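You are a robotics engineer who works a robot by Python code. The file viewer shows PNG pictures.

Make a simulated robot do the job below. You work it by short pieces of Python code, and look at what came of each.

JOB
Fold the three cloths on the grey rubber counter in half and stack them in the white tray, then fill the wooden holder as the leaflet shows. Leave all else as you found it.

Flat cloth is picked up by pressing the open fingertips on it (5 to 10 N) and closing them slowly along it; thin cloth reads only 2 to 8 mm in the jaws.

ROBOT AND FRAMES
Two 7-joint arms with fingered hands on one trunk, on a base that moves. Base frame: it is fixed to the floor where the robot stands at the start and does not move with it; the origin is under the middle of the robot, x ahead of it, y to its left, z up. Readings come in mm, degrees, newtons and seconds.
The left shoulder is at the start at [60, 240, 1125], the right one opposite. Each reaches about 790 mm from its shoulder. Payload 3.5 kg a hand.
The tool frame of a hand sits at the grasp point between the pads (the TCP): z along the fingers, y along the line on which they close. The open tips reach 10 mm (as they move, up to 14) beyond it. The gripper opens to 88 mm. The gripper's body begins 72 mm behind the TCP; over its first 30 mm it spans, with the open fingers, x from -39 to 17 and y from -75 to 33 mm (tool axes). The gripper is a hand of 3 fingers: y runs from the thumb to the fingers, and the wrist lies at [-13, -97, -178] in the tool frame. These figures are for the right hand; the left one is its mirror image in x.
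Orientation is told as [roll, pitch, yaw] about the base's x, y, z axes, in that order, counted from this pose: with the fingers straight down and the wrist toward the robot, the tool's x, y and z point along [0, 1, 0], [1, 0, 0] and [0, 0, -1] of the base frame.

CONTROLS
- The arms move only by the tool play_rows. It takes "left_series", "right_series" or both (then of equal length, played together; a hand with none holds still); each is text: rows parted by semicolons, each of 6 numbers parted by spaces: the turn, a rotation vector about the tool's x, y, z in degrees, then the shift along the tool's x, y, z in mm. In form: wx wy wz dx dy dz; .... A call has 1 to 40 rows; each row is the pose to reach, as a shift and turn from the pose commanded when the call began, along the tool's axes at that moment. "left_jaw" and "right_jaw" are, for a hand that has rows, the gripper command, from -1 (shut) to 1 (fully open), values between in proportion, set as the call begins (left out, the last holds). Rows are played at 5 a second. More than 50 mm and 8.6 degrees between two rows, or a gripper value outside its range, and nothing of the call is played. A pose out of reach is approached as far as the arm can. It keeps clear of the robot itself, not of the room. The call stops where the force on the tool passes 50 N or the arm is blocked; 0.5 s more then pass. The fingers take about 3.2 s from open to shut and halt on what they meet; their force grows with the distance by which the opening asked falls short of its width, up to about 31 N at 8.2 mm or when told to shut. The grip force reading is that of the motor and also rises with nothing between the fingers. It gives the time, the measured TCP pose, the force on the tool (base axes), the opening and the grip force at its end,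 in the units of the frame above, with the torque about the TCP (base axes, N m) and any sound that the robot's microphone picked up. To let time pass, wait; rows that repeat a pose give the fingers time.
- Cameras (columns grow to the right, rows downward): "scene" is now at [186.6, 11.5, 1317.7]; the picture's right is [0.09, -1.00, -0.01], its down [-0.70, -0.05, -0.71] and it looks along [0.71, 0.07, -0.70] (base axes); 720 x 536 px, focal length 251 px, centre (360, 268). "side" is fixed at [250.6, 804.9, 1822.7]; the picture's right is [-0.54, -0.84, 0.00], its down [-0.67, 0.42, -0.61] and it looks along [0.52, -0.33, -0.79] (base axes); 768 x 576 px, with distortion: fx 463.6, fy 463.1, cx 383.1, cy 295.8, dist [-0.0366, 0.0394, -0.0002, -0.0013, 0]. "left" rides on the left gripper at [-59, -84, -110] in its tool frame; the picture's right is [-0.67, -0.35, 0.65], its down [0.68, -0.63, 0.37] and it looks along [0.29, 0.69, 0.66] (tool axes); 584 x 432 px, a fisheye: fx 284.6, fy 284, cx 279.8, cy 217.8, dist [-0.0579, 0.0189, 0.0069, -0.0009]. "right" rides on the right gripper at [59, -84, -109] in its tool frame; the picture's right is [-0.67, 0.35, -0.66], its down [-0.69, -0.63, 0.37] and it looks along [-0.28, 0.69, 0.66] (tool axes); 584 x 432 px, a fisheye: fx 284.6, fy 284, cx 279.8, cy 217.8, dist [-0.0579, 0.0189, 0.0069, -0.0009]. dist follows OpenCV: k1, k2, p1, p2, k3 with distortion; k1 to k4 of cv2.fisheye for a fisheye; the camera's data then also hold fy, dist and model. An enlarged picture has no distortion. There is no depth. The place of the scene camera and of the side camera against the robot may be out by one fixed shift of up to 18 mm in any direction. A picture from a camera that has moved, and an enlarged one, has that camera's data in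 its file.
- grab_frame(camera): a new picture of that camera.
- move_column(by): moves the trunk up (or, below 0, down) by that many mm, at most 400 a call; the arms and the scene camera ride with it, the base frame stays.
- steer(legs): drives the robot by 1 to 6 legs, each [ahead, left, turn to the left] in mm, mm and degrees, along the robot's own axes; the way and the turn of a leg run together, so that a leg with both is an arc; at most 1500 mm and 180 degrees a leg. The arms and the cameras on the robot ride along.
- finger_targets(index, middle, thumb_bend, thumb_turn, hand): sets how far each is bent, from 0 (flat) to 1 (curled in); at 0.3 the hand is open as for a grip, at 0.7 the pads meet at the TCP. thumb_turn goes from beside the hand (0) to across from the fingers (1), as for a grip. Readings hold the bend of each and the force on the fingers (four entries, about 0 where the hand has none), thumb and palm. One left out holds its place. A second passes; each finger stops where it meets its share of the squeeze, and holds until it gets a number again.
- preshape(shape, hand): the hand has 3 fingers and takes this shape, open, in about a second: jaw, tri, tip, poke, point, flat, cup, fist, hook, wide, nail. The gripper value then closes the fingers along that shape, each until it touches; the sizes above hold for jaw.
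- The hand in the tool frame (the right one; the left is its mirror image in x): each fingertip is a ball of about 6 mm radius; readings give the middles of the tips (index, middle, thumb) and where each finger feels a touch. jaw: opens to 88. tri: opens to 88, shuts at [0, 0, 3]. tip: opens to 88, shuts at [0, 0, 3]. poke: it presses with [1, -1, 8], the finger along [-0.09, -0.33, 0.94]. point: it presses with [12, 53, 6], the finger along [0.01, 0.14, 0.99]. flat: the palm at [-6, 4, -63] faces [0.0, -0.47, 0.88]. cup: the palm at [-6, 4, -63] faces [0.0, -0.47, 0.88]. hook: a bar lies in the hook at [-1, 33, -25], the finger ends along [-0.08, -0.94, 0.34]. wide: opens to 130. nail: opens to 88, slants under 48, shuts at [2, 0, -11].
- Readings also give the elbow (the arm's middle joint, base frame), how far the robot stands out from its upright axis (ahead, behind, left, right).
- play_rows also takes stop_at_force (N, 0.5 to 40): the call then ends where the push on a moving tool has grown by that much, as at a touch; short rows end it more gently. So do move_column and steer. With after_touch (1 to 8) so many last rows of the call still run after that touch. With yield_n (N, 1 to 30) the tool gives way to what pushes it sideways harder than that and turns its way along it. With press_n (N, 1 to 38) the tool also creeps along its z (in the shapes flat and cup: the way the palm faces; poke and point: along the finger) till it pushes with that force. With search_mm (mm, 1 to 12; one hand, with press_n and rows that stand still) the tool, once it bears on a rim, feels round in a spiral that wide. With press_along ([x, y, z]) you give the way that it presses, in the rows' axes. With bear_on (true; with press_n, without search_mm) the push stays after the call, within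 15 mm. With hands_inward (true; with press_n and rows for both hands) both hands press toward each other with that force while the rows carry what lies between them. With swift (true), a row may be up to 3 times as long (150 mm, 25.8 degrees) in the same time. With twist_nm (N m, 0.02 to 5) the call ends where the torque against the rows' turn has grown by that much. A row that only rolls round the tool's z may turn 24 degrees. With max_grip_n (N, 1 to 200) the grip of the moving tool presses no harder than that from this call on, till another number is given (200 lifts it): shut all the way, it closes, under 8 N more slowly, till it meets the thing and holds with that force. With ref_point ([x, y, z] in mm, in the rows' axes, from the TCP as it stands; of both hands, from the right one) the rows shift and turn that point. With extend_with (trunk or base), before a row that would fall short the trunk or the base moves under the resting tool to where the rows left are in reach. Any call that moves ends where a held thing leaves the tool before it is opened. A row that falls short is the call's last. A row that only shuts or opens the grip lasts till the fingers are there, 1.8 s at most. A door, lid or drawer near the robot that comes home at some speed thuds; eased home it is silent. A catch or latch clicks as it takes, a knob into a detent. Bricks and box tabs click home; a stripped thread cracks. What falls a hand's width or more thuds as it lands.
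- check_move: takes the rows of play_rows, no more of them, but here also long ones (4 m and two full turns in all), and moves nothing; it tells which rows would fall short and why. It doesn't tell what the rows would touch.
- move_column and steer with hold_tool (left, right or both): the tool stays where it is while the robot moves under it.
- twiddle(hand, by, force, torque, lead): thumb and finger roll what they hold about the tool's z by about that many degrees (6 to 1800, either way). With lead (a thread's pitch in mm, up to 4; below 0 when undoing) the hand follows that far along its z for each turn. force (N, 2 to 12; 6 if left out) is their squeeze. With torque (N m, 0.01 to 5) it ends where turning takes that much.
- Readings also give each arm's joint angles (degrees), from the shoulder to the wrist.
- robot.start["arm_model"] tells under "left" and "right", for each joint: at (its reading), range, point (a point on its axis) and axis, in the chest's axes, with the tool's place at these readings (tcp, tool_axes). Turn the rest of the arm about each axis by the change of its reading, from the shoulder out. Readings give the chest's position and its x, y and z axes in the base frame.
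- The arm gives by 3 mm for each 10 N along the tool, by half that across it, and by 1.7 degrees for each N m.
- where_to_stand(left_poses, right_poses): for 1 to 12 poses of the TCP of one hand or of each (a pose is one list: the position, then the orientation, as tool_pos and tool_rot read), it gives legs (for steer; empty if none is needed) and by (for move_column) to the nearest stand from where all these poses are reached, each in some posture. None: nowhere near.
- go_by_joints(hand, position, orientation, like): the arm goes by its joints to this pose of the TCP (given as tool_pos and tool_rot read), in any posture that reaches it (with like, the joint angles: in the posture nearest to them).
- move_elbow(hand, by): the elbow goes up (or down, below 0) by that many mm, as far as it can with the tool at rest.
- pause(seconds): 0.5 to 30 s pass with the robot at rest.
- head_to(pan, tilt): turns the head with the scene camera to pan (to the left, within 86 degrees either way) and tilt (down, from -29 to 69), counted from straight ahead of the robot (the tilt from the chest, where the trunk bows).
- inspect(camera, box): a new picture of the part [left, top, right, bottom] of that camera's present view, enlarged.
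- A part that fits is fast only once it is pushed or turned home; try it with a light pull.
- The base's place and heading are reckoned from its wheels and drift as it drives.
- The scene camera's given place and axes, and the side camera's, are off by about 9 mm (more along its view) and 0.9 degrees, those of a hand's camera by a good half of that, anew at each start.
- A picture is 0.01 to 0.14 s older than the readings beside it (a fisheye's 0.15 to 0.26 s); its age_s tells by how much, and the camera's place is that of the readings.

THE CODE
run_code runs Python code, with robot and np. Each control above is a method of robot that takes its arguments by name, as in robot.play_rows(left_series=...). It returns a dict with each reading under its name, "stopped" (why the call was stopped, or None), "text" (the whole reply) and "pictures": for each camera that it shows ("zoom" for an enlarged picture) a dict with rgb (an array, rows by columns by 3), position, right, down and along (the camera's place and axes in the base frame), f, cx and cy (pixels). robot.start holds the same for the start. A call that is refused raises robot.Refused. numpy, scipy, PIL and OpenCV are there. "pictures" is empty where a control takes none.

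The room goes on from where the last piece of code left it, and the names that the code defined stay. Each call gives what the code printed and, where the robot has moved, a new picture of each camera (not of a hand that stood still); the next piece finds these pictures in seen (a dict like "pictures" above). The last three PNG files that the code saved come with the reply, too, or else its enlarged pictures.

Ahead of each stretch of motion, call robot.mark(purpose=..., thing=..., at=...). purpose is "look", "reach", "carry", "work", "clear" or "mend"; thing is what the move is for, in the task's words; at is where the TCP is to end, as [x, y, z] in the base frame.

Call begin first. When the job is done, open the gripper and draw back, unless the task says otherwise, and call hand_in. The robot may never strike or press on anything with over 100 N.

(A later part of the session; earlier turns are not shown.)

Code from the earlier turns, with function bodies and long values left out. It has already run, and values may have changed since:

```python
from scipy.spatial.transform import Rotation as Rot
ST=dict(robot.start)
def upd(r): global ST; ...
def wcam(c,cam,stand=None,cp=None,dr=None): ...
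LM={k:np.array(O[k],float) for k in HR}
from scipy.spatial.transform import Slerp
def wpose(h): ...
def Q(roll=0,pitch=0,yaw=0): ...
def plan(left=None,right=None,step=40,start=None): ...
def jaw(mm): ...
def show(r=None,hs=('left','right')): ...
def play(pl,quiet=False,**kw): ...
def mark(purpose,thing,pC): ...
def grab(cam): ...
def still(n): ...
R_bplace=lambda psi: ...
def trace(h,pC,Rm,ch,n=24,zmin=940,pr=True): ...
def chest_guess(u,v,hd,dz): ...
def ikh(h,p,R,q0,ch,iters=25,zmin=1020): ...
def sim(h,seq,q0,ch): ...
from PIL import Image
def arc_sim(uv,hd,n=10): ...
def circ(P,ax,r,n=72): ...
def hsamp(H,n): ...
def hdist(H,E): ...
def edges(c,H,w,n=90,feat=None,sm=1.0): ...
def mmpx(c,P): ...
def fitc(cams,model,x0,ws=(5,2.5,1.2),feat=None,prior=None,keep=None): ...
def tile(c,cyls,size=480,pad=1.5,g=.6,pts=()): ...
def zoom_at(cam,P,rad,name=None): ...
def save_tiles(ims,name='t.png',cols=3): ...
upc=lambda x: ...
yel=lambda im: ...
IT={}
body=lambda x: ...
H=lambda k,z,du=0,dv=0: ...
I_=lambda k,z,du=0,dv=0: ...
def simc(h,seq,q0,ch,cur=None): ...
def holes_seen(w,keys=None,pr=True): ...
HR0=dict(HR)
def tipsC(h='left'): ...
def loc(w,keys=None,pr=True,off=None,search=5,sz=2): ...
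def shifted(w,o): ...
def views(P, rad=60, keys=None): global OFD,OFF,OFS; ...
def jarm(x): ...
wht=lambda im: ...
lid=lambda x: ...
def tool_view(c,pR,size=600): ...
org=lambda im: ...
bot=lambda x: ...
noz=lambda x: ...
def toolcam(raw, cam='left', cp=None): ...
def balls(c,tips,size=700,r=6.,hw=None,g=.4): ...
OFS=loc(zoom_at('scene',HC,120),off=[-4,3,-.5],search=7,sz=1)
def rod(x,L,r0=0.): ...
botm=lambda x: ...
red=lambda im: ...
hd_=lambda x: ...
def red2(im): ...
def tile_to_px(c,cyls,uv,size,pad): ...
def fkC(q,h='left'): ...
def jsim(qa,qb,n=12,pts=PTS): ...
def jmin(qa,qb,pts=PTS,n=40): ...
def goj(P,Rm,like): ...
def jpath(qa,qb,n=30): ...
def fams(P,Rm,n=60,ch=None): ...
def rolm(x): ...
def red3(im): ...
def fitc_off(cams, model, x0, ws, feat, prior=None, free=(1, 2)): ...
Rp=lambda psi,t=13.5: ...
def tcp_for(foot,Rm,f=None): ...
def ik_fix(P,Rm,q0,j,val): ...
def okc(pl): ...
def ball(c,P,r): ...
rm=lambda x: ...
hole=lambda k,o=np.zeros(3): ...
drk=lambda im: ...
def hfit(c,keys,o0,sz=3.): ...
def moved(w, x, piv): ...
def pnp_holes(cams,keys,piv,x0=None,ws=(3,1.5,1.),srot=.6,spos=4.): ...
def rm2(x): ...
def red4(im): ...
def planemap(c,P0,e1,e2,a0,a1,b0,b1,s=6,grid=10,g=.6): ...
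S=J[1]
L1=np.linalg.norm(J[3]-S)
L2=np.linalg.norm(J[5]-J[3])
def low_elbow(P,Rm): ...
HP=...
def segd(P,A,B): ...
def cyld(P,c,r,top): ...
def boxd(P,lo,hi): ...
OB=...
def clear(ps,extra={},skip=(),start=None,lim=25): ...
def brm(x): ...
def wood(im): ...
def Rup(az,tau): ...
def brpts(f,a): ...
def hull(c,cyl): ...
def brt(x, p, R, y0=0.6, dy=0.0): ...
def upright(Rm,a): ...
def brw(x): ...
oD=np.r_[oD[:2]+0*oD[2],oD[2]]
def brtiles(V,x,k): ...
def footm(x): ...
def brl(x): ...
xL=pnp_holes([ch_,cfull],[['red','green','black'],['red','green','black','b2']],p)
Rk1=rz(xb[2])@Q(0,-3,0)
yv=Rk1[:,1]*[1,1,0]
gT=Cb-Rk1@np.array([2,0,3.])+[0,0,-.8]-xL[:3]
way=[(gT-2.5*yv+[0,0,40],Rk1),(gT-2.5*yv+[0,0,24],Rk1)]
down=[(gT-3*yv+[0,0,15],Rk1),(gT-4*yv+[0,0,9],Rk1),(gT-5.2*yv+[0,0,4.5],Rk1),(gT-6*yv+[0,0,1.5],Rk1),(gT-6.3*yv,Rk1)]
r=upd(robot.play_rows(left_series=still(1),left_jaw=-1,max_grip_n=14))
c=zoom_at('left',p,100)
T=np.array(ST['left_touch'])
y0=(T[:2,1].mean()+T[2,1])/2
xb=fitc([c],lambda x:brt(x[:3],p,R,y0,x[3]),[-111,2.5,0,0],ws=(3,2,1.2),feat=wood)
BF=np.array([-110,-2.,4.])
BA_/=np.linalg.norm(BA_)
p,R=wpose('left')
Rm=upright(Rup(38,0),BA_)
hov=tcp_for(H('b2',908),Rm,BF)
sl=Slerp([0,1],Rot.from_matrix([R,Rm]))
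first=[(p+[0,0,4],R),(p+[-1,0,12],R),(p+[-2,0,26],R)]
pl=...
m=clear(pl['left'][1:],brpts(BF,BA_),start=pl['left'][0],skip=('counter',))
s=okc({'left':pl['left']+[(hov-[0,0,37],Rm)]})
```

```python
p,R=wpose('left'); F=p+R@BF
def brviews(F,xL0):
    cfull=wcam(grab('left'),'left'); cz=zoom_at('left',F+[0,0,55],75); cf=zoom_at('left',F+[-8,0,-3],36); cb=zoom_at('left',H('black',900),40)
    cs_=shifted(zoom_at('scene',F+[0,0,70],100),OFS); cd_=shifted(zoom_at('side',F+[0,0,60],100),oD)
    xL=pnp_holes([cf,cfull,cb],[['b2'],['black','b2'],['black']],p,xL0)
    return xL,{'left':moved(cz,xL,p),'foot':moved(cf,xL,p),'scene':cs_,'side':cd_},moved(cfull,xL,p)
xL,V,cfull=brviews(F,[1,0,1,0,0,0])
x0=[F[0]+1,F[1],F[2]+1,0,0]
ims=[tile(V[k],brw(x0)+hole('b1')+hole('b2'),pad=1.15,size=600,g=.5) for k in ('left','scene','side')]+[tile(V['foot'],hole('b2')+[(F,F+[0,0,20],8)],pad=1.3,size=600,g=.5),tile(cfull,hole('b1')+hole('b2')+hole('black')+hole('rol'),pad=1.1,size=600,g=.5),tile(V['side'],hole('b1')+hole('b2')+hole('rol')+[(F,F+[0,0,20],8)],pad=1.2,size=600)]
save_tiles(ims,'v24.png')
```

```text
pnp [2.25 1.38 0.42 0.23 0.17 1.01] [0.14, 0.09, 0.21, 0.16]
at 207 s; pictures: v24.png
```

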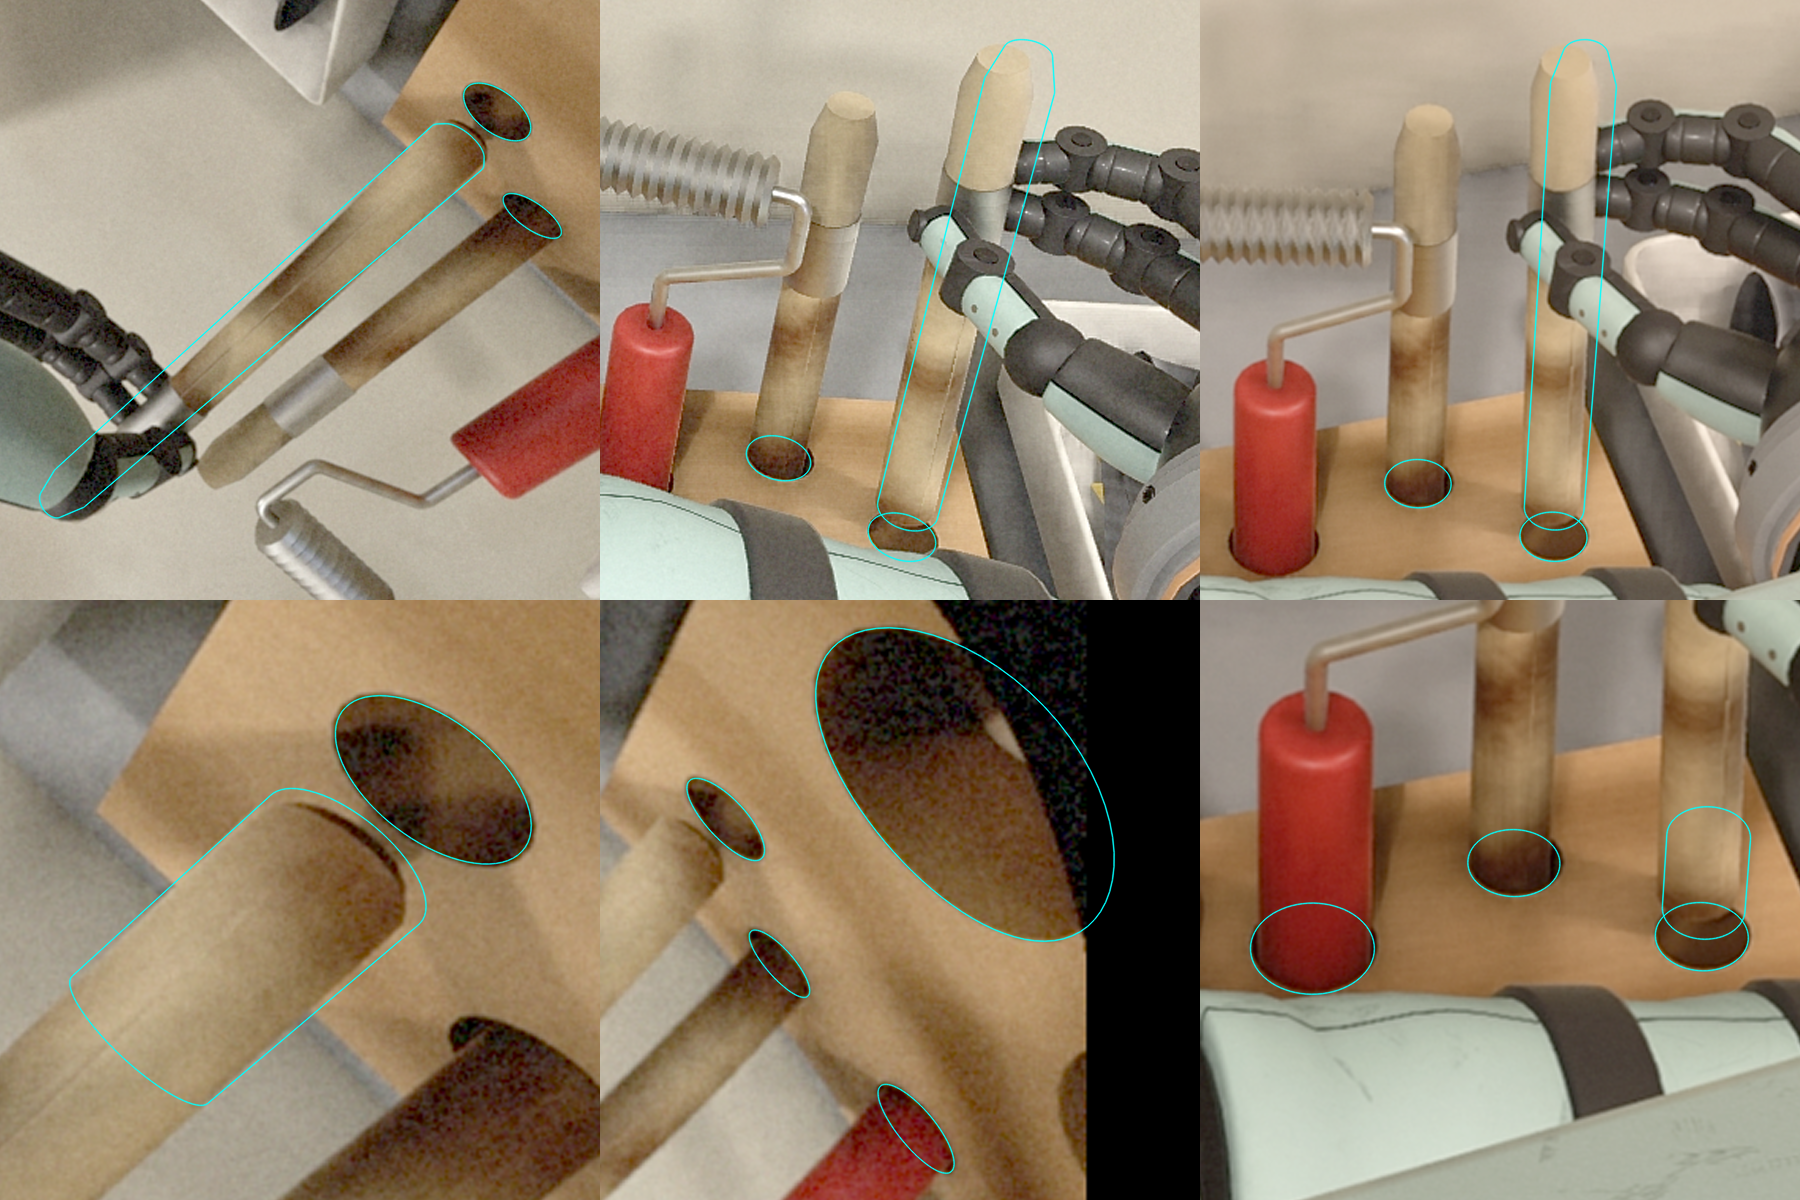

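```python
def align(c,keys):
    mod=lambda x:[(LM['hole_'+k]+[x[0],x[1],0],LM['hole_'+k]+[x[0],x[1],.01],HR0['hole_'+k]) for k in keys]
    o=fitc([c],mod,[0,0],ws=(2,1.2,1.),feat=drk); return shifted(c,[o[0],o[1],0])
V['scene']=align(V['scene'],['b2']); V['side']=align(V['side'],['b2'])
x=fitc(list(V.values()),brw,[F[0]+3,F[1],F[2]+1,-2,3],ws=(3,2,1.5,1)); print('foot-hole',x[:2]-LM['hole_b2'][:2],'z',x[2],'tilt',np.degrees(x[3:5]/100))
save_tiles(brtiles(V,x,'b2'),'v25.png',cols=4)
pt=p+xL[:3]; a=np.array([x[3],x[4],100.]); a/=np.linalg.norm(a); print('in tool: foot',R.T@(x[:3]-pt),'axis',R.T@a, 'at grip',R.T@(x[:3]-pt)+R.T@a*110)
```

```text
fit [ 0.7 -0.3] res [0.16]
fit [ 0.5 -0.3] res [0.05]
fit [814.9 562.7 906.5  -1.2   3.1] res [0.22, 0.08, 0.11, 0.2]
foot-hole [ 4.09 -0.06] z 906.4917105875658 tilt [-0.71  1.79]
in tool: foot [-111.99    0.55    4.78] axis [ 1.   -0.01 -0.01] at grip [-2.   -0.87  3.91]
at 207 s; pictures: v25.png
```

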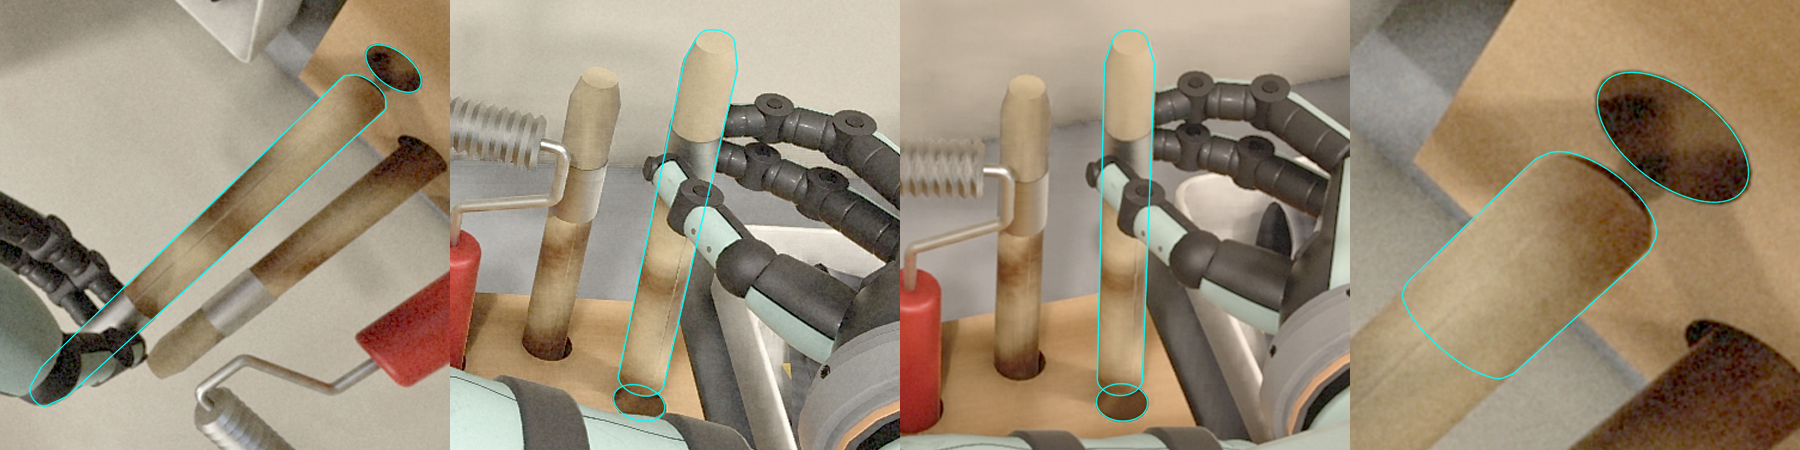

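```python
BFt=R.T@(x[:3]-p); BAt=R.T@a
Rm=upright(R,BAt); t=tcp_for(H('b2',906.5,.4,0),Rm,BFt); print(t-p)
ps=[((p+t)/2+[0,0,-.7],Slerp([0,1],Rot.from_matrix([R,Rm]))(.5).as_matrix())]+[(t+[0,0,-z],Rm) for z in (2,4.5,8,12.5,17,21.5,26,30.5,34,36.3)]
clear(ps); print(okc({'left':ps}))
r=play({'left':ps},stop_at_force=5)
```

```text
[-2.3  -3.42 -0.01]
{'roller': (24.6, 'tipT', [809.0, 561.0, 1018.0])}
ok
stopped: None ["left joints allow a turn about the tool's z of: [80.0, -50.0]"]
left C [806.3 558.2 981.8] rpy [ 90.    0.6 -51.8] F [ 2.4 -3.4 -1.9] w 10.0 g 13.5 elb [ 589.  791. 1091.] q [67.9, 20.5, -79.1, 68.4, 17.2, -111.8, 53.1]
    tips [[-6.3, 10.0, 3.3], [9.2, 10.9, 3.3], [-0.8, -13.7, 2.9]] ff [10.1, 3.7, 0.0, 0.0, 13.6, 0.0]
base [182.7 715.9] -27.9 chest [ 179.  713. 1211.] t 209.8
at 210 s; pictures: scene, left, side
```

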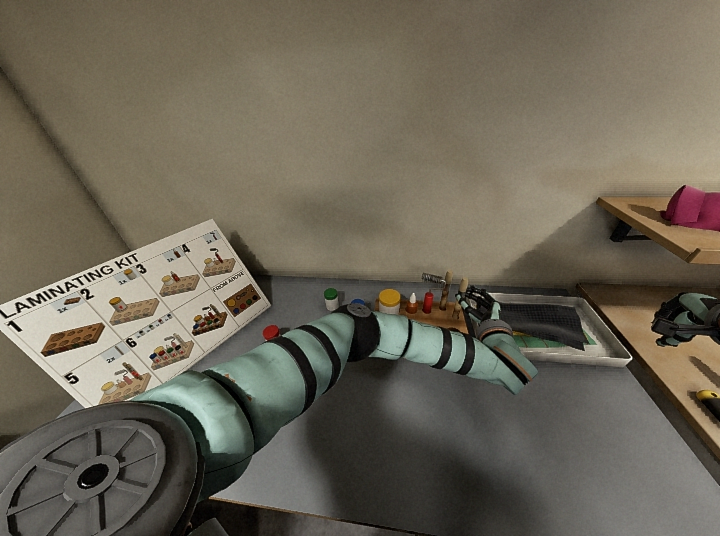

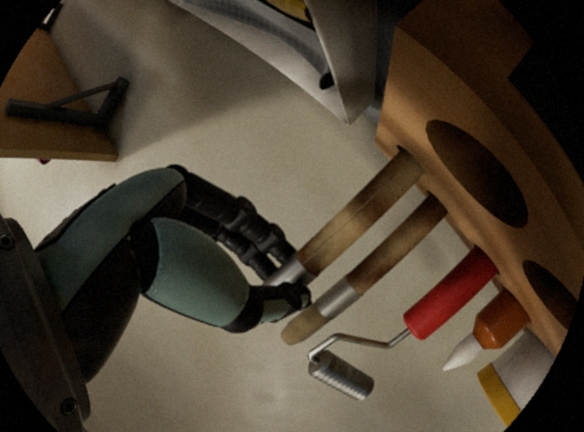

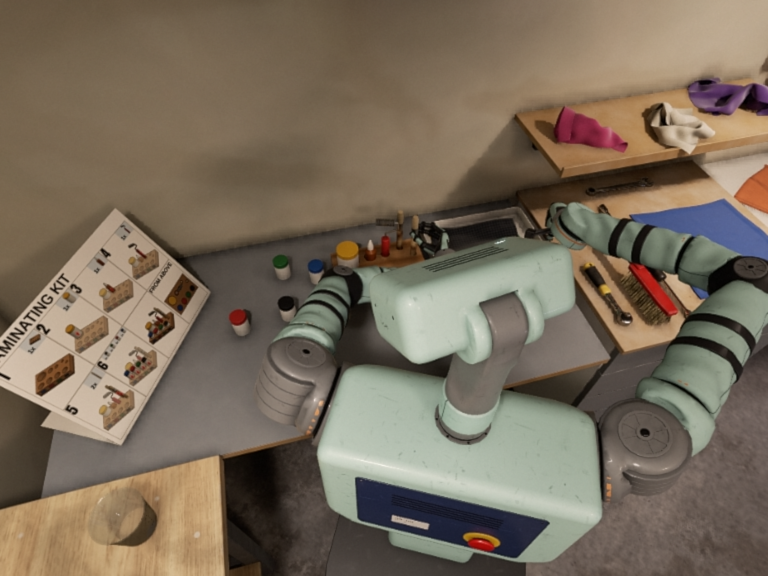

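```python
OB['brushB']=lambda P:cyld(P,LM['hole_b2'],10,1030); OB['brushA']=lambda P:cyld(P,LM['hole_b1']+[0,3,0],11,1030)
def handpts(w):
    y=w/2+6; e=(y-15)
    d={'tipF':([9,y,3],6),'tipI':([-5,y,3],6),'tipT':([0,-y-1,3],6.5),'ipT':([0,-22-.85*e,-14],7),'mcpT':([0,-28-.5*e,-38],10),'bulb':([0,-26-.3*e,-55],16),
       'pip':([9,33+.55*e,-21],7.5),'pipI':([-5,29+.55*e,-23],7),'dip':([9,23+.8*e,-6],6.5),'dipI':([-5,22+.8*e,-7],6),'prox':([9,29+.25*e,-45],8),'cam':([-62,-92,-118],22),'wr':([13,-97,-178],50)}
    for i,v in enumerate([(39,33,-72),(11,33,-72),(-17,33,-72),(39,0,-72),(39,20,-100),(39,-20,-100),(-17,20,-100),(30,30,-55),(39,-75,-85),(-17,-75,-85)]): d['b%d'%i]=(list(v),0)
    return d
Rj=lambda yaw,lean=12: Q(0,0,yaw)@Rot.from_rotvec([0,np.radians(lean),0]).as_matrix()
print((Rj(0)@np.array([0,0,-100.])).round(1))
HP=handpts(50); keep=dict(OB)
for k in ('blue','red','green','black'):
    for yaw,lean in ((-55,0),(-55,12),(-45,12),(-65,12)):
        Rm=Rj(yaw,lean); t=H(k,922.8)-Rm@np.array([1,0,3.]); print(k,yaw,lean,end=' '); clear([(t,Rm)],start=(t+[0,0,50],Rm),skip=('holder','counter'),lim=22)
    OB['in_'+k]=(lambda k:lambda P:cyld(P,LM['hole_'+k],19.5,929.5))(k)
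OB=keep
```

```text
[  0.  -20.8  97.8]
blue -55 0 {'yellow': (10.6, 'pip', [751.0, 744.0, 926.0])}
blue -55 12 {'yellow': (14.2, 'tipF', [750.0, 744.0, 926.0])}
blue -45 12 {'yellow': (8.6, 'pip', [750.0, 744.0, 926.0])}
blue -65 12 {'yellow': (19.3, 'tipF', [750.0, 744.0, 926.0])}
red -55 0 {'in_blue': (9.9, 'tipT', [751.0, 688.0, 926.0])}
red -55 12 {'in_blue': (9.9, 'tipT', [751.0, 688.0, 926.0])}
red -45 12 {'in_blue': (15.2, 'tipT', [751.0, 687.0, 926.0])}
red -65 12 {'in_blue': (5.0, 'tipT', [750.0, 688.0, 926.0])}
green -55 0 {'roller': (9.0, 'b0', [751.0, 632.0, 951.0]), 'in_red': (9.9, 'tipT', [751.0, 632.0, 926.0])}
green -55 12 {'roller': (17.7, 'b0', [751.0, 631.0, 938.0]), 'in_red': (9.9, 'tipT', [751.0, 631.0, 926.0])}
green -45 12 {'roller': (17.6, 'b0', [751.0, 631.0, 938.0]), 'in_red': (15.2, 'tipT', [751.0, 631.0, 926.0])}
green -65 12 {'roller': (20.5, 'b0', [751.0, 632.0, 938.0]), 'in_red': (5.0, 'tipT', [751.0, 632.0, 926.0])}
black -55 0 {'brushB': (1.7, 'b0', [752.0, 576.0, 951.0]), 'in_green': (9.9, 'tipT', [752.0, 576.0, 926.0])}
black -55 12 {'brushB': (11.8, 'b0', [751.0, 575.0, 951.0]), 'in_green': (9.9, 'tipT', [751.0, 575.0, 926.0])}
black -45 12 {'brushB': (10.5, 'b0', [751.0, 575.0, 951.0]), 'in_green': (15.3, 'tipT', [751.0, 575.0, 926.0])}
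black -65 12 {'brushB': (16.0, 'b0', [751.0, 576.0, 926.0]), 'in_green': (5.0, 'tipT', [751.0, 576.0, 926.0])}
at 210 s; pictures: none, as the robot has not moved
```

```python
p,R=wpose('left'); z_=R[:,2]
rel=[(p,R),(p,R),(p-4*z_,R),(p-16*z_+[0,0,1],R),(p-32*z_+[0,0,3],R)]
IT['blue'][:2]=[814.4,826.5]
Rk=Rj(-45,5); CT=np.array([1,0,3.]); g=I_('blue',915.3)-Rk@CT-[0,0,1]; sl=Slerp([0,1],Rot.from_matrix([R,Rk]))
pl=plan(left=[(np.array([742,570,1000.]),sl(.2).as_matrix()),(np.array([730,690,1012.]),sl(.62).as_matrix()),(np.array([795,812,985.]),sl(.97).as_matrix()),(g+[0,0,32],Rk),(g,Rk)],step=44,start={'left':rel[-1]})
pl['left']+=[pl['left'][-1]]*2
HP=handpts(58); m=clear(pl['left'],start=rel[-1]); s=okc({'left':rel+pl['left']}); print(s,len(pl['left']),[int(low_elbow(*w)[2]) for w in pl['left']])
if s=='ok' and m>5:
    mark('clear','front brush',rel[-1][0]); play({'left':rel},left_jaw=jaw(30))
    mark('reach','blue-lid jar',g); play(pl,left_jaw=jaw(58))
```

```text
{'yellow': (19.7, 'pipI', [814.0, 826.0, 927.0]), 'holder': (16.3, 'tipI', [814.0, 826.0, 917.0]), 'blue': (10.0, 'tipI', [814.0, 826.0, 924.0])}
ok 16 [972, 964, 958, 954, 951, 948, 948, 948, 952, 960, 970, 972, 964, 960, 960, 960]
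stopped: None ["left joints allow a turn about the tool's z of: [80.0, -50.0]"]
left C [780.5 537.7 985. ] rpy [ 90.    0.6 -51.8] F [ 3.2 -1.9 -3.3] w 31.1 g 0.0 elb [ 580.  775. 1088.] q [68.2, 16.7, -78.5, 68.2, 18.9, -116.3, 54.0]
    tips [[-4.7, 21.5, 3.1], [9.1, 21.0, 2.7], [-0.7, -22.1, 2.5]] ff [0.0, 0.1, 0.0, 0.0, 0.0, 0.1]
base [182.7 715.9] -27.9 chest [ 179.  713. 1211.] t 212.3
stopped: None ["left joints allow a turn about the tool's z of: [120.0, -160.0]"]
left C [814.4 826.5 917.5] rpy [  4.8   0.3 -45.2] F [ 2.1  1.3 -2.5] w 56.4 g 0.1 elb [ 528. 1057. 1039.] q [21.9, 51.5, -5.4, 95.3, 75.1, -80.8, 18.2]
    tips [[-4.7, 34.6, 3.0], [9.7, 34.9, 2.4], [-0.6, -35.8, 1.5]] ff [0.0, 0.1, 0.0, 0.0, 0.0, 0.0]
base [182.7 715.9] -27.9 chest [ 179.  715. 1211.] t 216.3
at 216 s; pictures: scene, left, side
```

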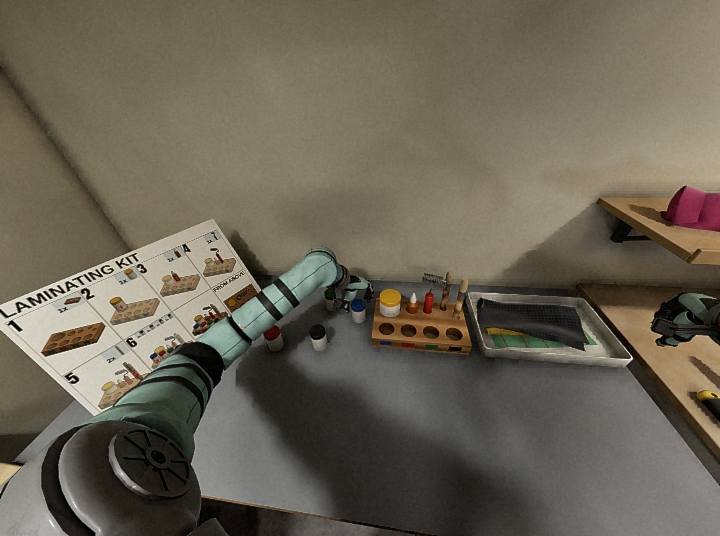

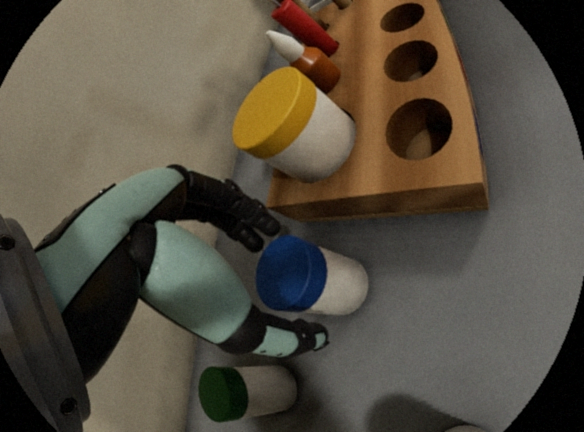

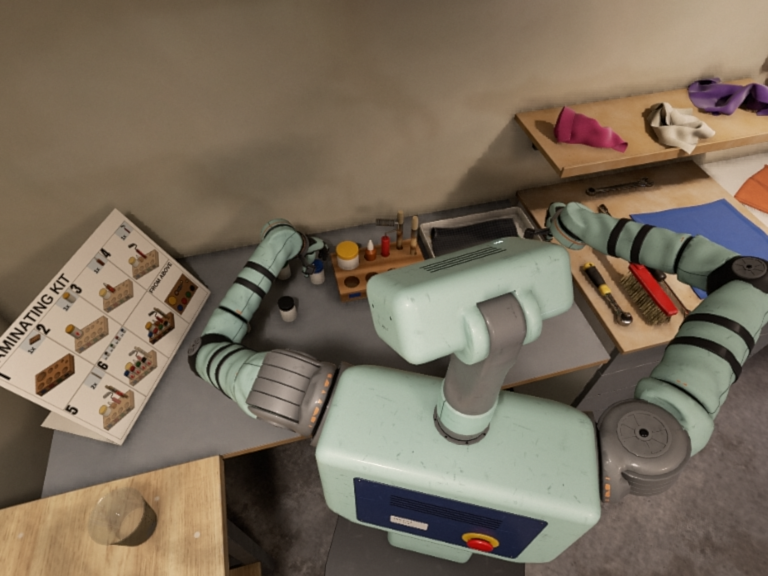

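```python
lids=lambda x:[(np.array([x[0],x[1],x[2]-12.6]),np.array([x[0],x[1],x[2]]),19.5,19.5,.8)]
FE={'blue':lambda im:(im[...,2]-im[...,0])/(im.sum(-1)+25),'red':lambda im:(im[...,0]-im[...,1])/(im.sum(-1)+25),'green':lambda im:(im[...,1]-(im[...,0]+im[...,2])/2)/(im.sum(-1)+25),'black':drk}
def lid_in_hand(k,P0,name,ztop=None):
    p,R=wpose('left'); c=zoom_at('left',P0,50); zt=P0[2] if ztop is None else ztop
    x=fitc([c],lambda x:lids([x[0],x[1],zt]),P0[:2],ws=(3.5,2,1.2),feat=FE[k]); X=np.r_[x,zt]
    print('lid middle in tool',(R.T@(X-[0,0,6.3]-p)).round(1))
    Image.fromarray(tile(c,lids(X),pad=2,size=600,g=.45,pts=tipsC())).save(name); return X
X=lid_in_hand('blue',I_('blue',921.),'w1.png'); p,R=wpose('left'); d=R.T@(X-[0,0,6.3]-p)
if np.hypot(d[0]-1,d[1])<3:
    r=upd(robot.play_rows(left_series=still(1),left_jaw=-1,max_grip_n=11)); show(r,['left']); print(ST['left_touch'])
    X=lid_in_hand('blue',X,'w2.png')
```

```text
fit [814.4 825.7] res [0.18]
lid middle in tool [-0.7  0.6  2.7]
stopped: None ["left joints allow a turn about the tool's z of: [120.0, -160.0]"]
left C [814.5 826.4 917.5] rpy [  4.8   0.3 -45.2] F [ 2.1  1.3 -2.5] w 34.3 g 8.4 elb [ 528. 1057. 1039.] q [21.9, 51.5, -5.4, 95.3, 75.1, -80.8, 18.1]
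    tips [[-5.2, 21.8, 2.6], [8.8, 20.9, 3.1], [0.3, -23.8, 2.0]] ff [4.2, 2.3, 0.0, 0.0, 6.3, 0.0]
base [182.7 715.9] -27.9 chest [ 179.  715. 1211.] t 218.2
[[-4.0, 17.8, 2.5], [7.9, 17.0, 2.9], [0.0, -20.1, 1.7]]
fit [814.5 827.7] res [0.23]
lid middle in tool [ 0.7 -1.   2.9]
at 218 s; pictures: scene, left, side, w1.png, w2.png
```

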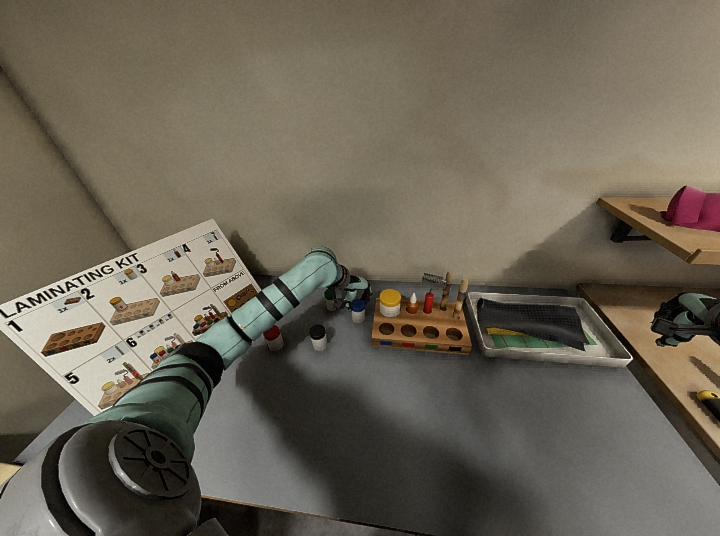

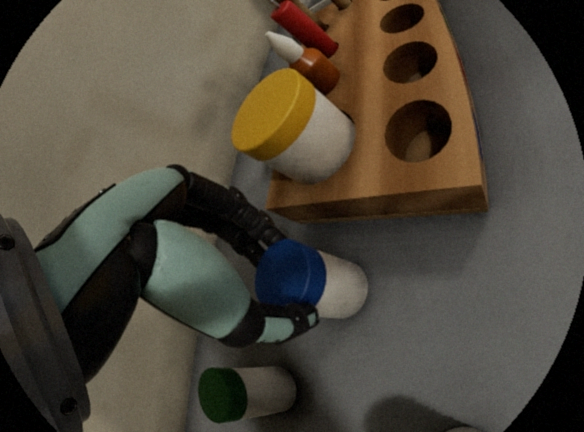

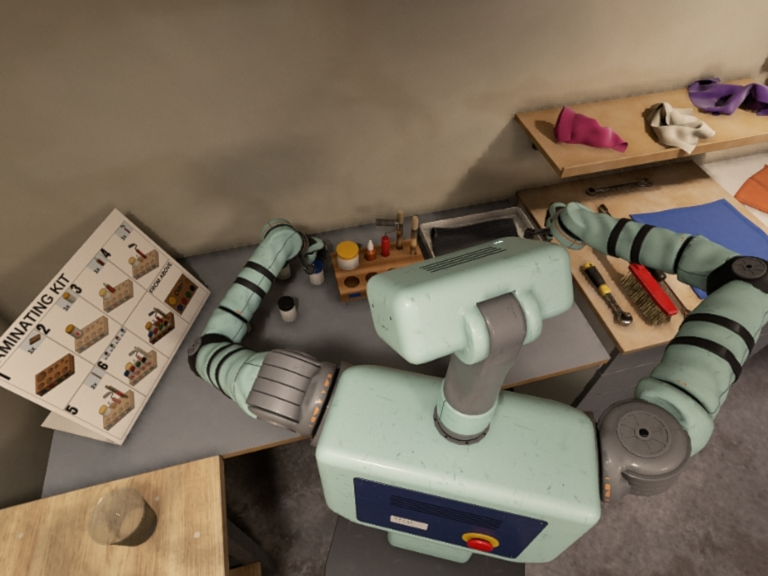

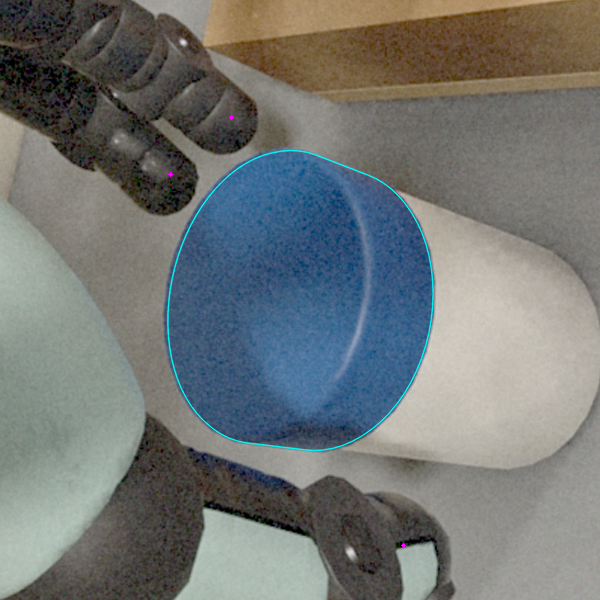

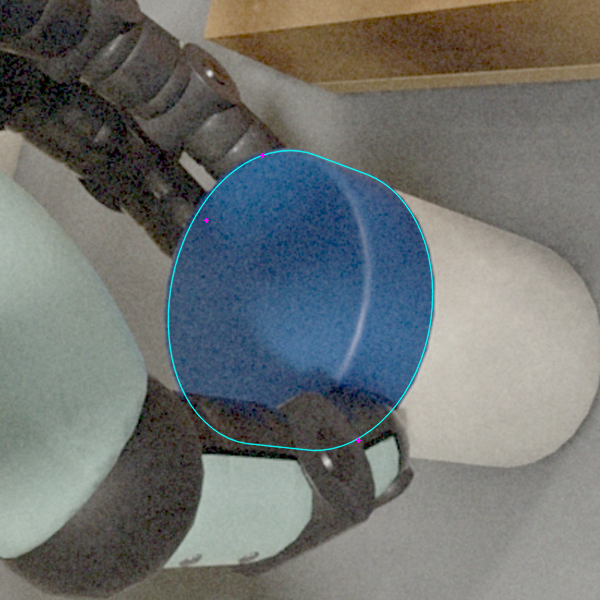

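```python
def jarpts(Ft,up): return {'jar%d'%s:(Ft+up*s,19.5) for s in (19,45)}
def carry_jar(k,X,Rm,via,dz=906.5,off=(1.2,.7)):
    global JF,JU
    p,R=wpose('left'); JF=R.T@(X-[0,0,59.1]-p); JU=R.T@np.array([0,0,1.]); Rm=upright(Rm,JU)
    hov=tcp_for(H(k,dz,*off),Rm,JF); sl=Slerp([0,1],Rot.from_matrix([R,Rm])); n=len(via)
    first=[(p+[0,0,2],R),(p+[0,0,11],R)]
    way=[(np.array(v,float),sl((i+.5)/(n+.3)).as_matrix()) for i,v in enumerate(via)]+[(hov,Rm)]
    pl=plan(left=way,step=38,start={'left':first[-1]}); pl['left']=first+pl['left']+[pl['left'][-1]]*2
    OB.pop(k,None)
    # lowest rim of the jar against everything, then the hand
    ex={'rim%d'%i:(JF+19*(R.T@np.array([np.cos(t),np.sin(t),0])),0) for i,t in enumerate(np.linspace(0,2*np.pi,12,endpoint=False))}
    m=clear(pl['left'],ex,skip=('counter',)); s=okc({'left':pl['left']+[(hov-[0,0,37],Rm)]}); print(s,len(pl['left']),min(int(low_elbow(*w)[2]) for w in pl['left']))
    if s=='ok' and m>4:
        mark('carry',k+'-lid jar',hov-[0,0,36]); play(pl); return True
    return False
HP=handpts(34)
carry_jar('blue',X,Rj(-55,5),[(812,825,955),(790,803,977),(758,755,975)])
```

```text
{'yellow': (15.9, 'rim11', [769.0, 773.0, 976.0]), 'holder': (6.5, 'rim8', [753.0, 744.0, 962.0])}
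ok 10 957
stopped: None ["left joints allow a turn about the tool's z of: [260.0, -150.0]"]
left C [752.4 743.8 962.3] rpy [  4.6   0.3 -54.6] F [ 0.6  0.4 -0.5] w 31.6 g 11.1 elb [ 548. 1038. 1048.] q [27.8, 51.0, -12.5, 108.7, 79.1, -90.7, 30.4]
    tips [[-5.2, 21.8, 2.6], [9.9, 21.4, 2.6], [0.3, -23.8, 2.0]] ff [6.1, 3.3, 0.1, 0.0, 9.7, 0.0]
base [182.7 715.9] -27.9 chest [ 179.  715. 1212.] t 220.4
at 220 s; pictures: scene, left, side
```

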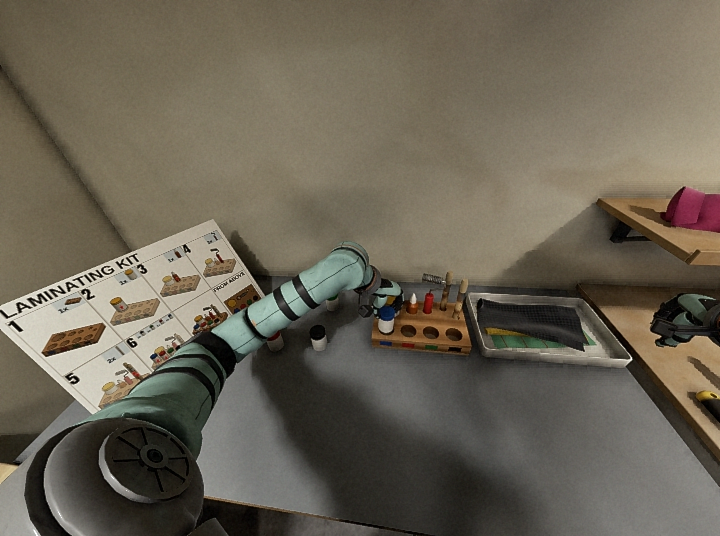

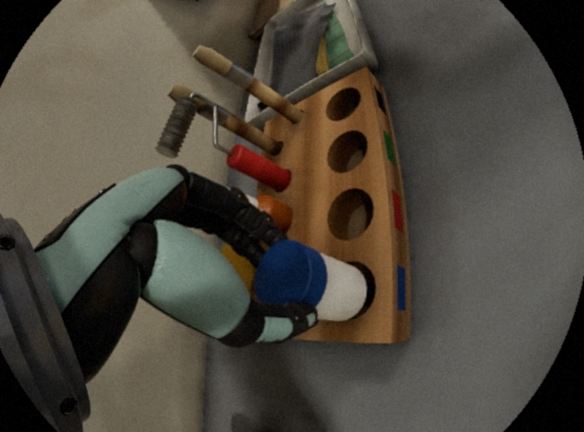

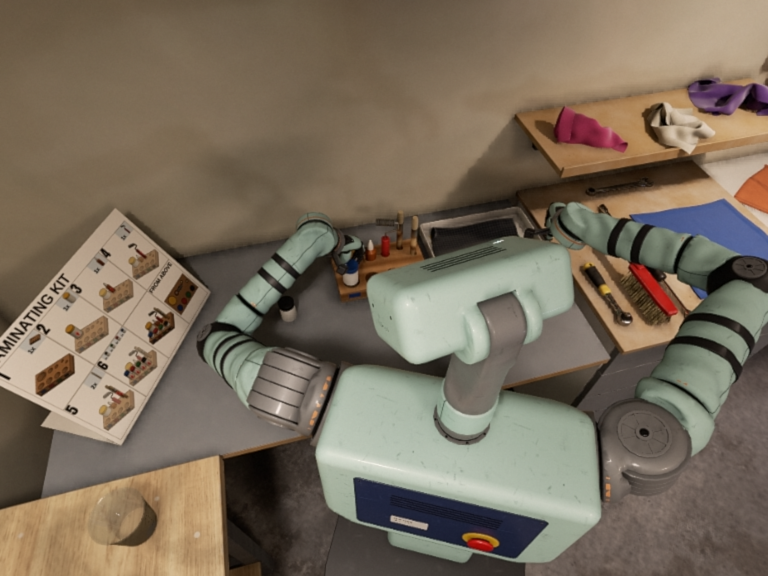

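```python
def jm(x):
    A=np.array(x[:3]); ax=np.array([x[3],x[4],59.]); ax/=np.linalg.norm(ax)
    return [(A,A+ax,[(0,x[5]-1.3),(1.3,x[5]),(46.5,x[5])]),(A+ax*46.5,A+ax*59.1,19.5,19.5,.8)]
def jar_over(k,others,name,cams=('left','scene','side'),al=None):
    p,R=wpose('left'); F=p+R@JF; V={}
    cf=zoom_at('left',F+[0,0,15],55); cfull=wcam(grab('left'),'left')
    xL=pnp_holes([cf,cfull],[[k],[k]+others],p,[-1,-.7,.7,0,0,0]); V['left']=moved(cf,xL,p)
    if 'scene' in cams: V['scene']=align(shifted(zoom_at('scene',F+[0,-10,15],60),OFS+[1,0,0]),[k]+others[:1])
    if 'side' in cams: V['side']=align(shifted(zoom_at('side',F+[0,-10,15],60),oD+[1,0,0]),al or [k]+others[:1])
    F=F+xL[:3]
    x=fitc(list(V.values()),jm,[F[0],F[1],F[2],0,0,19],ws=(2.5,1.5,1),feat=[wht,FE[k]])
    print('expected',(F-H(k,0)).round(1),'foot-hole',(x[:2]-LM['hole_'+k][:2]).round(2),'z',x[2].round(1),'tilt',np.degrees(x[3:5]/59).round(1))
    save_tiles([tile(c,jm(x)+hole(k),pad=1.3,size=600,g=.55) for c in V.values()],name); return x,V
x,V=jar_over('blue',['red','green','black'],'w3.png')
```

```text
pnp [-2.75  0.33 -0.01 -0.19 -1.48 -0.15] [0.29, 0.39, 0.21, 0.22, 0.36]
fit [0.5 0.1] res [0.18, 0.1]
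fit [ 0.5 -0.3] res [0.06, 0.05]
fit [753.4 747.  906.4  -1.7  -2.4  19.1] res [0.18, 0.35, 0.11, 0.38, 0.07, 0.15]
expected [ -1.8   0.6 906.7] foot-hole [1.83 2.27] z 906.4 tilt [-1.7 -2.3]
at 220 s; pictures: w3.png
```

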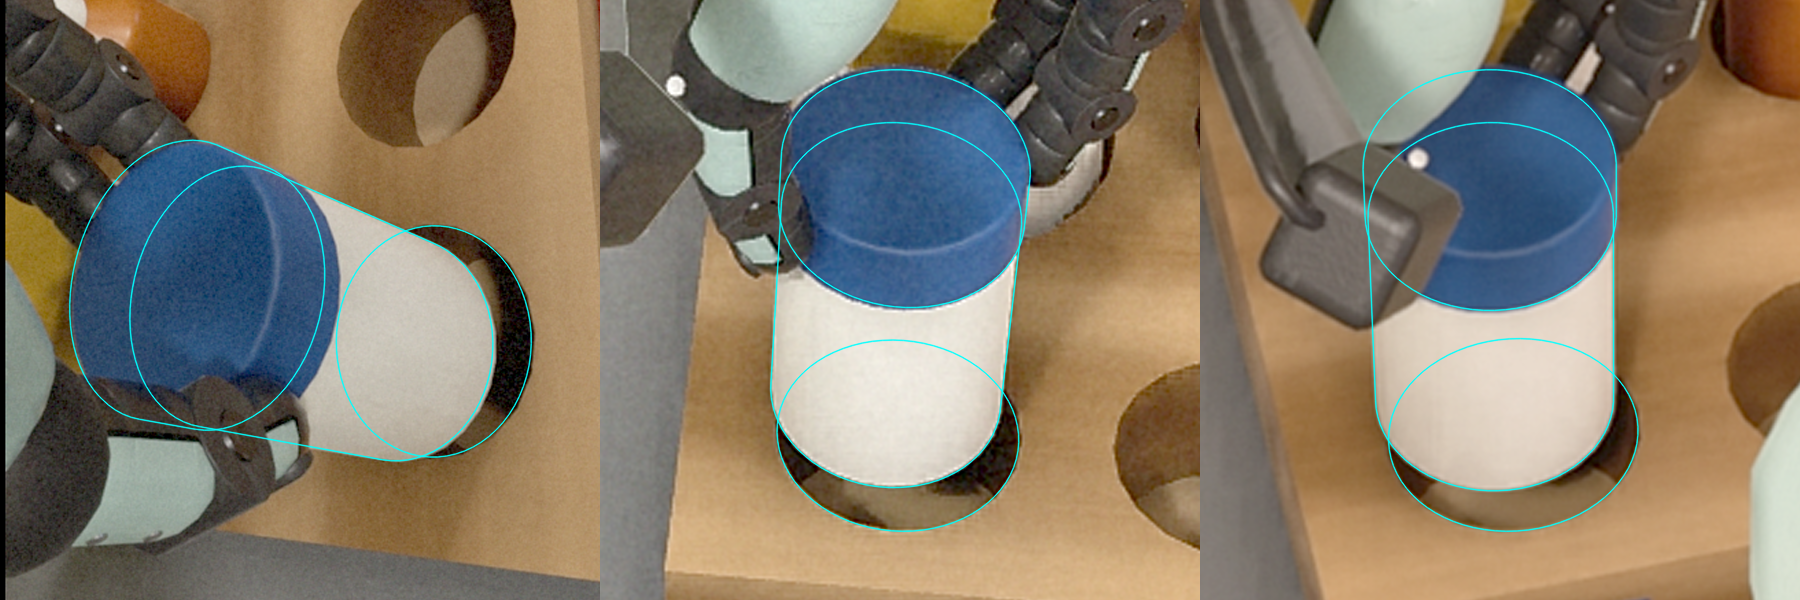

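```python
def insert(k,x,tiltk=1.,depth=None):
    p,R=wpose('left'); a=np.array([x[3]*tiltk,x[4]*tiltk,59.]); a/=np.linalg.norm(a)
    Ft=R.T@(x[:3]-p); Rm=upright(R,R.T@a); t=tcp_for(H(k,x[2]),Rm,Ft); D=x[2]-870.0 if depth is None else depth; h=x[2]-899.8
    zs=[min(2,h-3.5),h-1.5]+list(np.linspace(h+2.5,D-4.5,6))+[D-1.7,D]
    ps=[((p+t)/2+[0,0,-.7],Slerp([0,1],Rot.from_matrix([R,Rm]))(.5).as_matrix())]+[(t+[0,0,-z],Rm) for z in zs]
    print('shift',(t-p).round(1)); m=clear(ps,skip=('counter',)); s=okc({'left':ps}); print(s)
    if s=='ok' and m>3: r=play({'left':ps},stop_at_force=5); print('short by',(wpose('left')[0][2]-ps[-1][0][2]).round(1)); return r
r=insert('blue',x,.9)
```

```text
shift [-0.4 -0.2  0.1]
{'yellow': (10.7, 'pip', [752.0, 744.0, 928.0]), 'holder': (16.3, 'tipT', [752.0, 744.0, 926.0])}
ok
stopped: None ["left joints allow a turn about the tool's z of: [250.0, -160.0]"]
left C [752.8 743.9 925.9] rpy [  2.5  -0.7 -54.6] F [ 1.7 -1.4 -0.8] w 31.6 g 11.3 elb [ 532. 1036. 1027.] q [24.1, 47.6, -11.7, 105.8, 75.6, -85.1, 24.6]
    tips [[-5.2, 21.8, 2.6], [9.9, 21.4, 2.6], [0.3, -23.8, 2.0]] ff [6.1, 3.4, 0.1, 0.1, 9.6, 0.1]
base [182.7 715.9] -27.9 chest [ 179.  715. 1211.] t 223.1
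short by -0.1
at 223 s; pictures: scene, left, side
```

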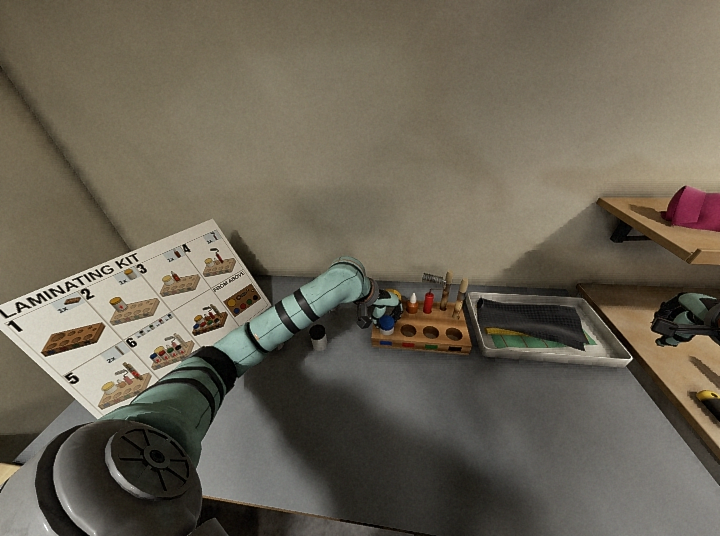

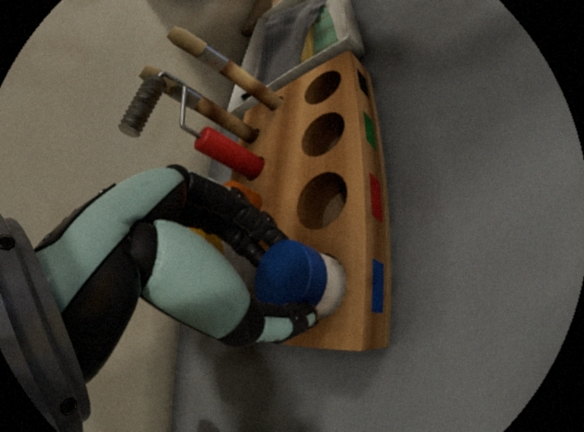

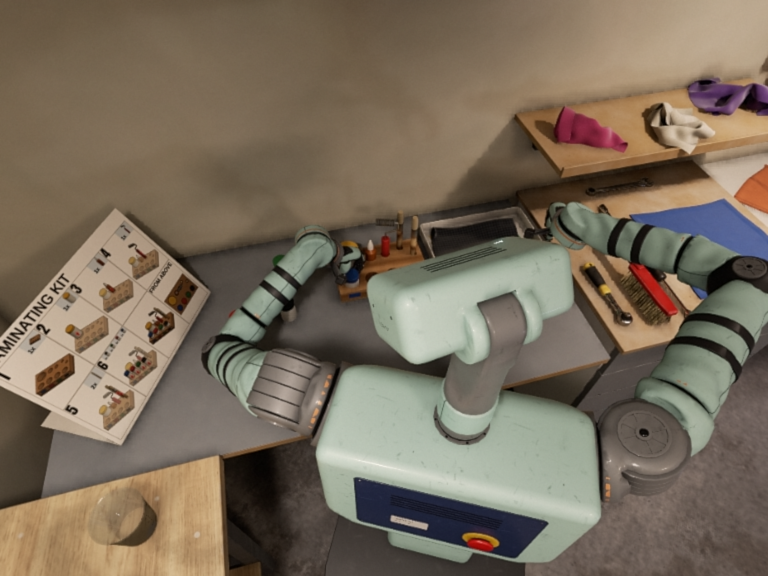

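```python
def elbow_circle(P,Rm,n=72):
    W=P+Rm@np.array([13,-97,-178.]); d=np.linalg.norm(W-S); e=(W-S)/d; a=(L1**2-L2**2+d*d)/(2*d); r=np.sqrt(max(L1**2-a*a,0)); return circ(S+a*e,e,r,n)
nl=np.array([-.469,-.883,0]); lt=np.array([909,1239,1129.])-[837,1108,862]; nleaf=np.cross([-.883,.469,0],lt); nleaf/=np.linalg.norm(nleaf); nleaf*=np.sign(nleaf@nl)
OB['leaflet']=lambda P: (P-[837,1108,862])@nleaf if (P-[837,1108,862])@np.array([-.883,.469,0])>-30 and P[2]<1180 else 99.
def next_jar(prev,k,Rk,via,off=(0,0),opn=50):
    global HP
    p,R=wpose('left'); OB['in_'+prev]=lambda P:cyld(P,LM['hole_'+prev],19.5,929.5)
    rel=[(p,R),(p+[0,0,1],R),(p+[0,0,9],R),(p+[0,0,27],R)]
    g=I_(k,915.3,*off)-Rk@CT-[0,0,.8]; sl=Slerp([0,1],Rot.from_matrix([R,Rk])); n=len(via)
    pl=plan(left=[(np.array(v,float),sl((i+.7)/(n+.2)).as_matrix()) for i,v in enumerate(via)]+[(g+[0,0,30],Rk),(g,Rk)],step=44,start={'left':rel[-1]}); pl['left']+=[pl['left'][-1]]*2
    HP=handpts(opn); clear(rel); HP=handpts(58); m=clear(pl['left'],start=rel[-1]); s=okc({'left':rel+pl['left']}); E=elbow_circle(g,Rk)
    print(s,len(pl['left']),'elbow worst: counter',round(E[:,2].min()-862-50),'glass',round(min(cyld(e,[280,1240],50,1005) for e in E)-50),'bench',round(min(boxd(e,[-500,1087,0],[376,1800,904]) for e in E)-50),'leaflet',round(min(OB['leaflet'](e) for e in E)-50))
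    if s=='ok' and m>5:
        mark('clear',prev+'-lid jar',rel[-1][0]); play({'left':rel},left_jaw=jaw(opn),quiet=True)
        mark('reach',k+'-lid jar',g); play(pl,left_jaw=jaw(58)); return True
    return False
def grip_jar(k,n1,n2,off=(0,0)):
    X=lid_in_hand(k,I_(k,921.,*off),n1); p,R=wpose('left'); d=R.T@(X-[0,0,6.3]-p)
    if np.hypot(d[0]-1,d[1]+.7)<3.2:
        r=upd(robot.play_rows(left_series=still(1),left_jaw=-1,max_grip_n=11)); show(r,['left']); print(ST['left_touch']); return lid_in_hand(k,X,n2),True
    return X,False
if next_jar('blue','red',Rj(-28,0),[(735,810,975),(703,985,972)],off=(0,-1.5)): X,ok=grip_jar('red','w4.png','w5.png',off=(0,-1.5))
```

```text
{'yellow': (9.6, 'pip', [753.0, 744.0, 926.0]), 'holder': (16.0, 'tipT', [753.0, 744.0, 926.0]), 'in_blue': (4.6, 'tipT', [753.0, 744.0, 933.0])}
{'yellow': (10.6, 'tipF', [751.0, 749.0, 955.0]), 'red': (9.4, 'tipT', [698.0, 1031.0, 918.0]), 'in_blue': (19.9, 'tipI', [751.0, 749.0, 955.0])}
ok 12 elbow worst: counter 18 glass 16 bench 7 leaflet 49
stopped: None ["left joints allow a turn about the tool's z of: [250.0, -200.0]"]
left C [ 699.4 1030.3  916.9] rpy [ -0.1   0.  -28.4] F [ 1.6  1.2 -0.5] w 57.8 g 0.0 elb [ 358. 1161. 1042.] q [-20.9, 50.2, 31.6, 112.8, 85.7, -79.4, 15.1]
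    tips [[-5.4, 34.7, 4.1], [9.4, 35.0, 2.8], [1.0, -34.1, 2.4]] ff [0.1, 0.0, 0.0, 0.0, 0.1, 0.2]
base [182.7 715.9] -27.9 chest [ 178.  716. 1211.] t 227.9
fit [ 701.2 1034.4] res [0.16]
lid middle in tool [ 4.5 -0.4  2.2]
at 228 s; pictures: scene, left, side, w4.png
```

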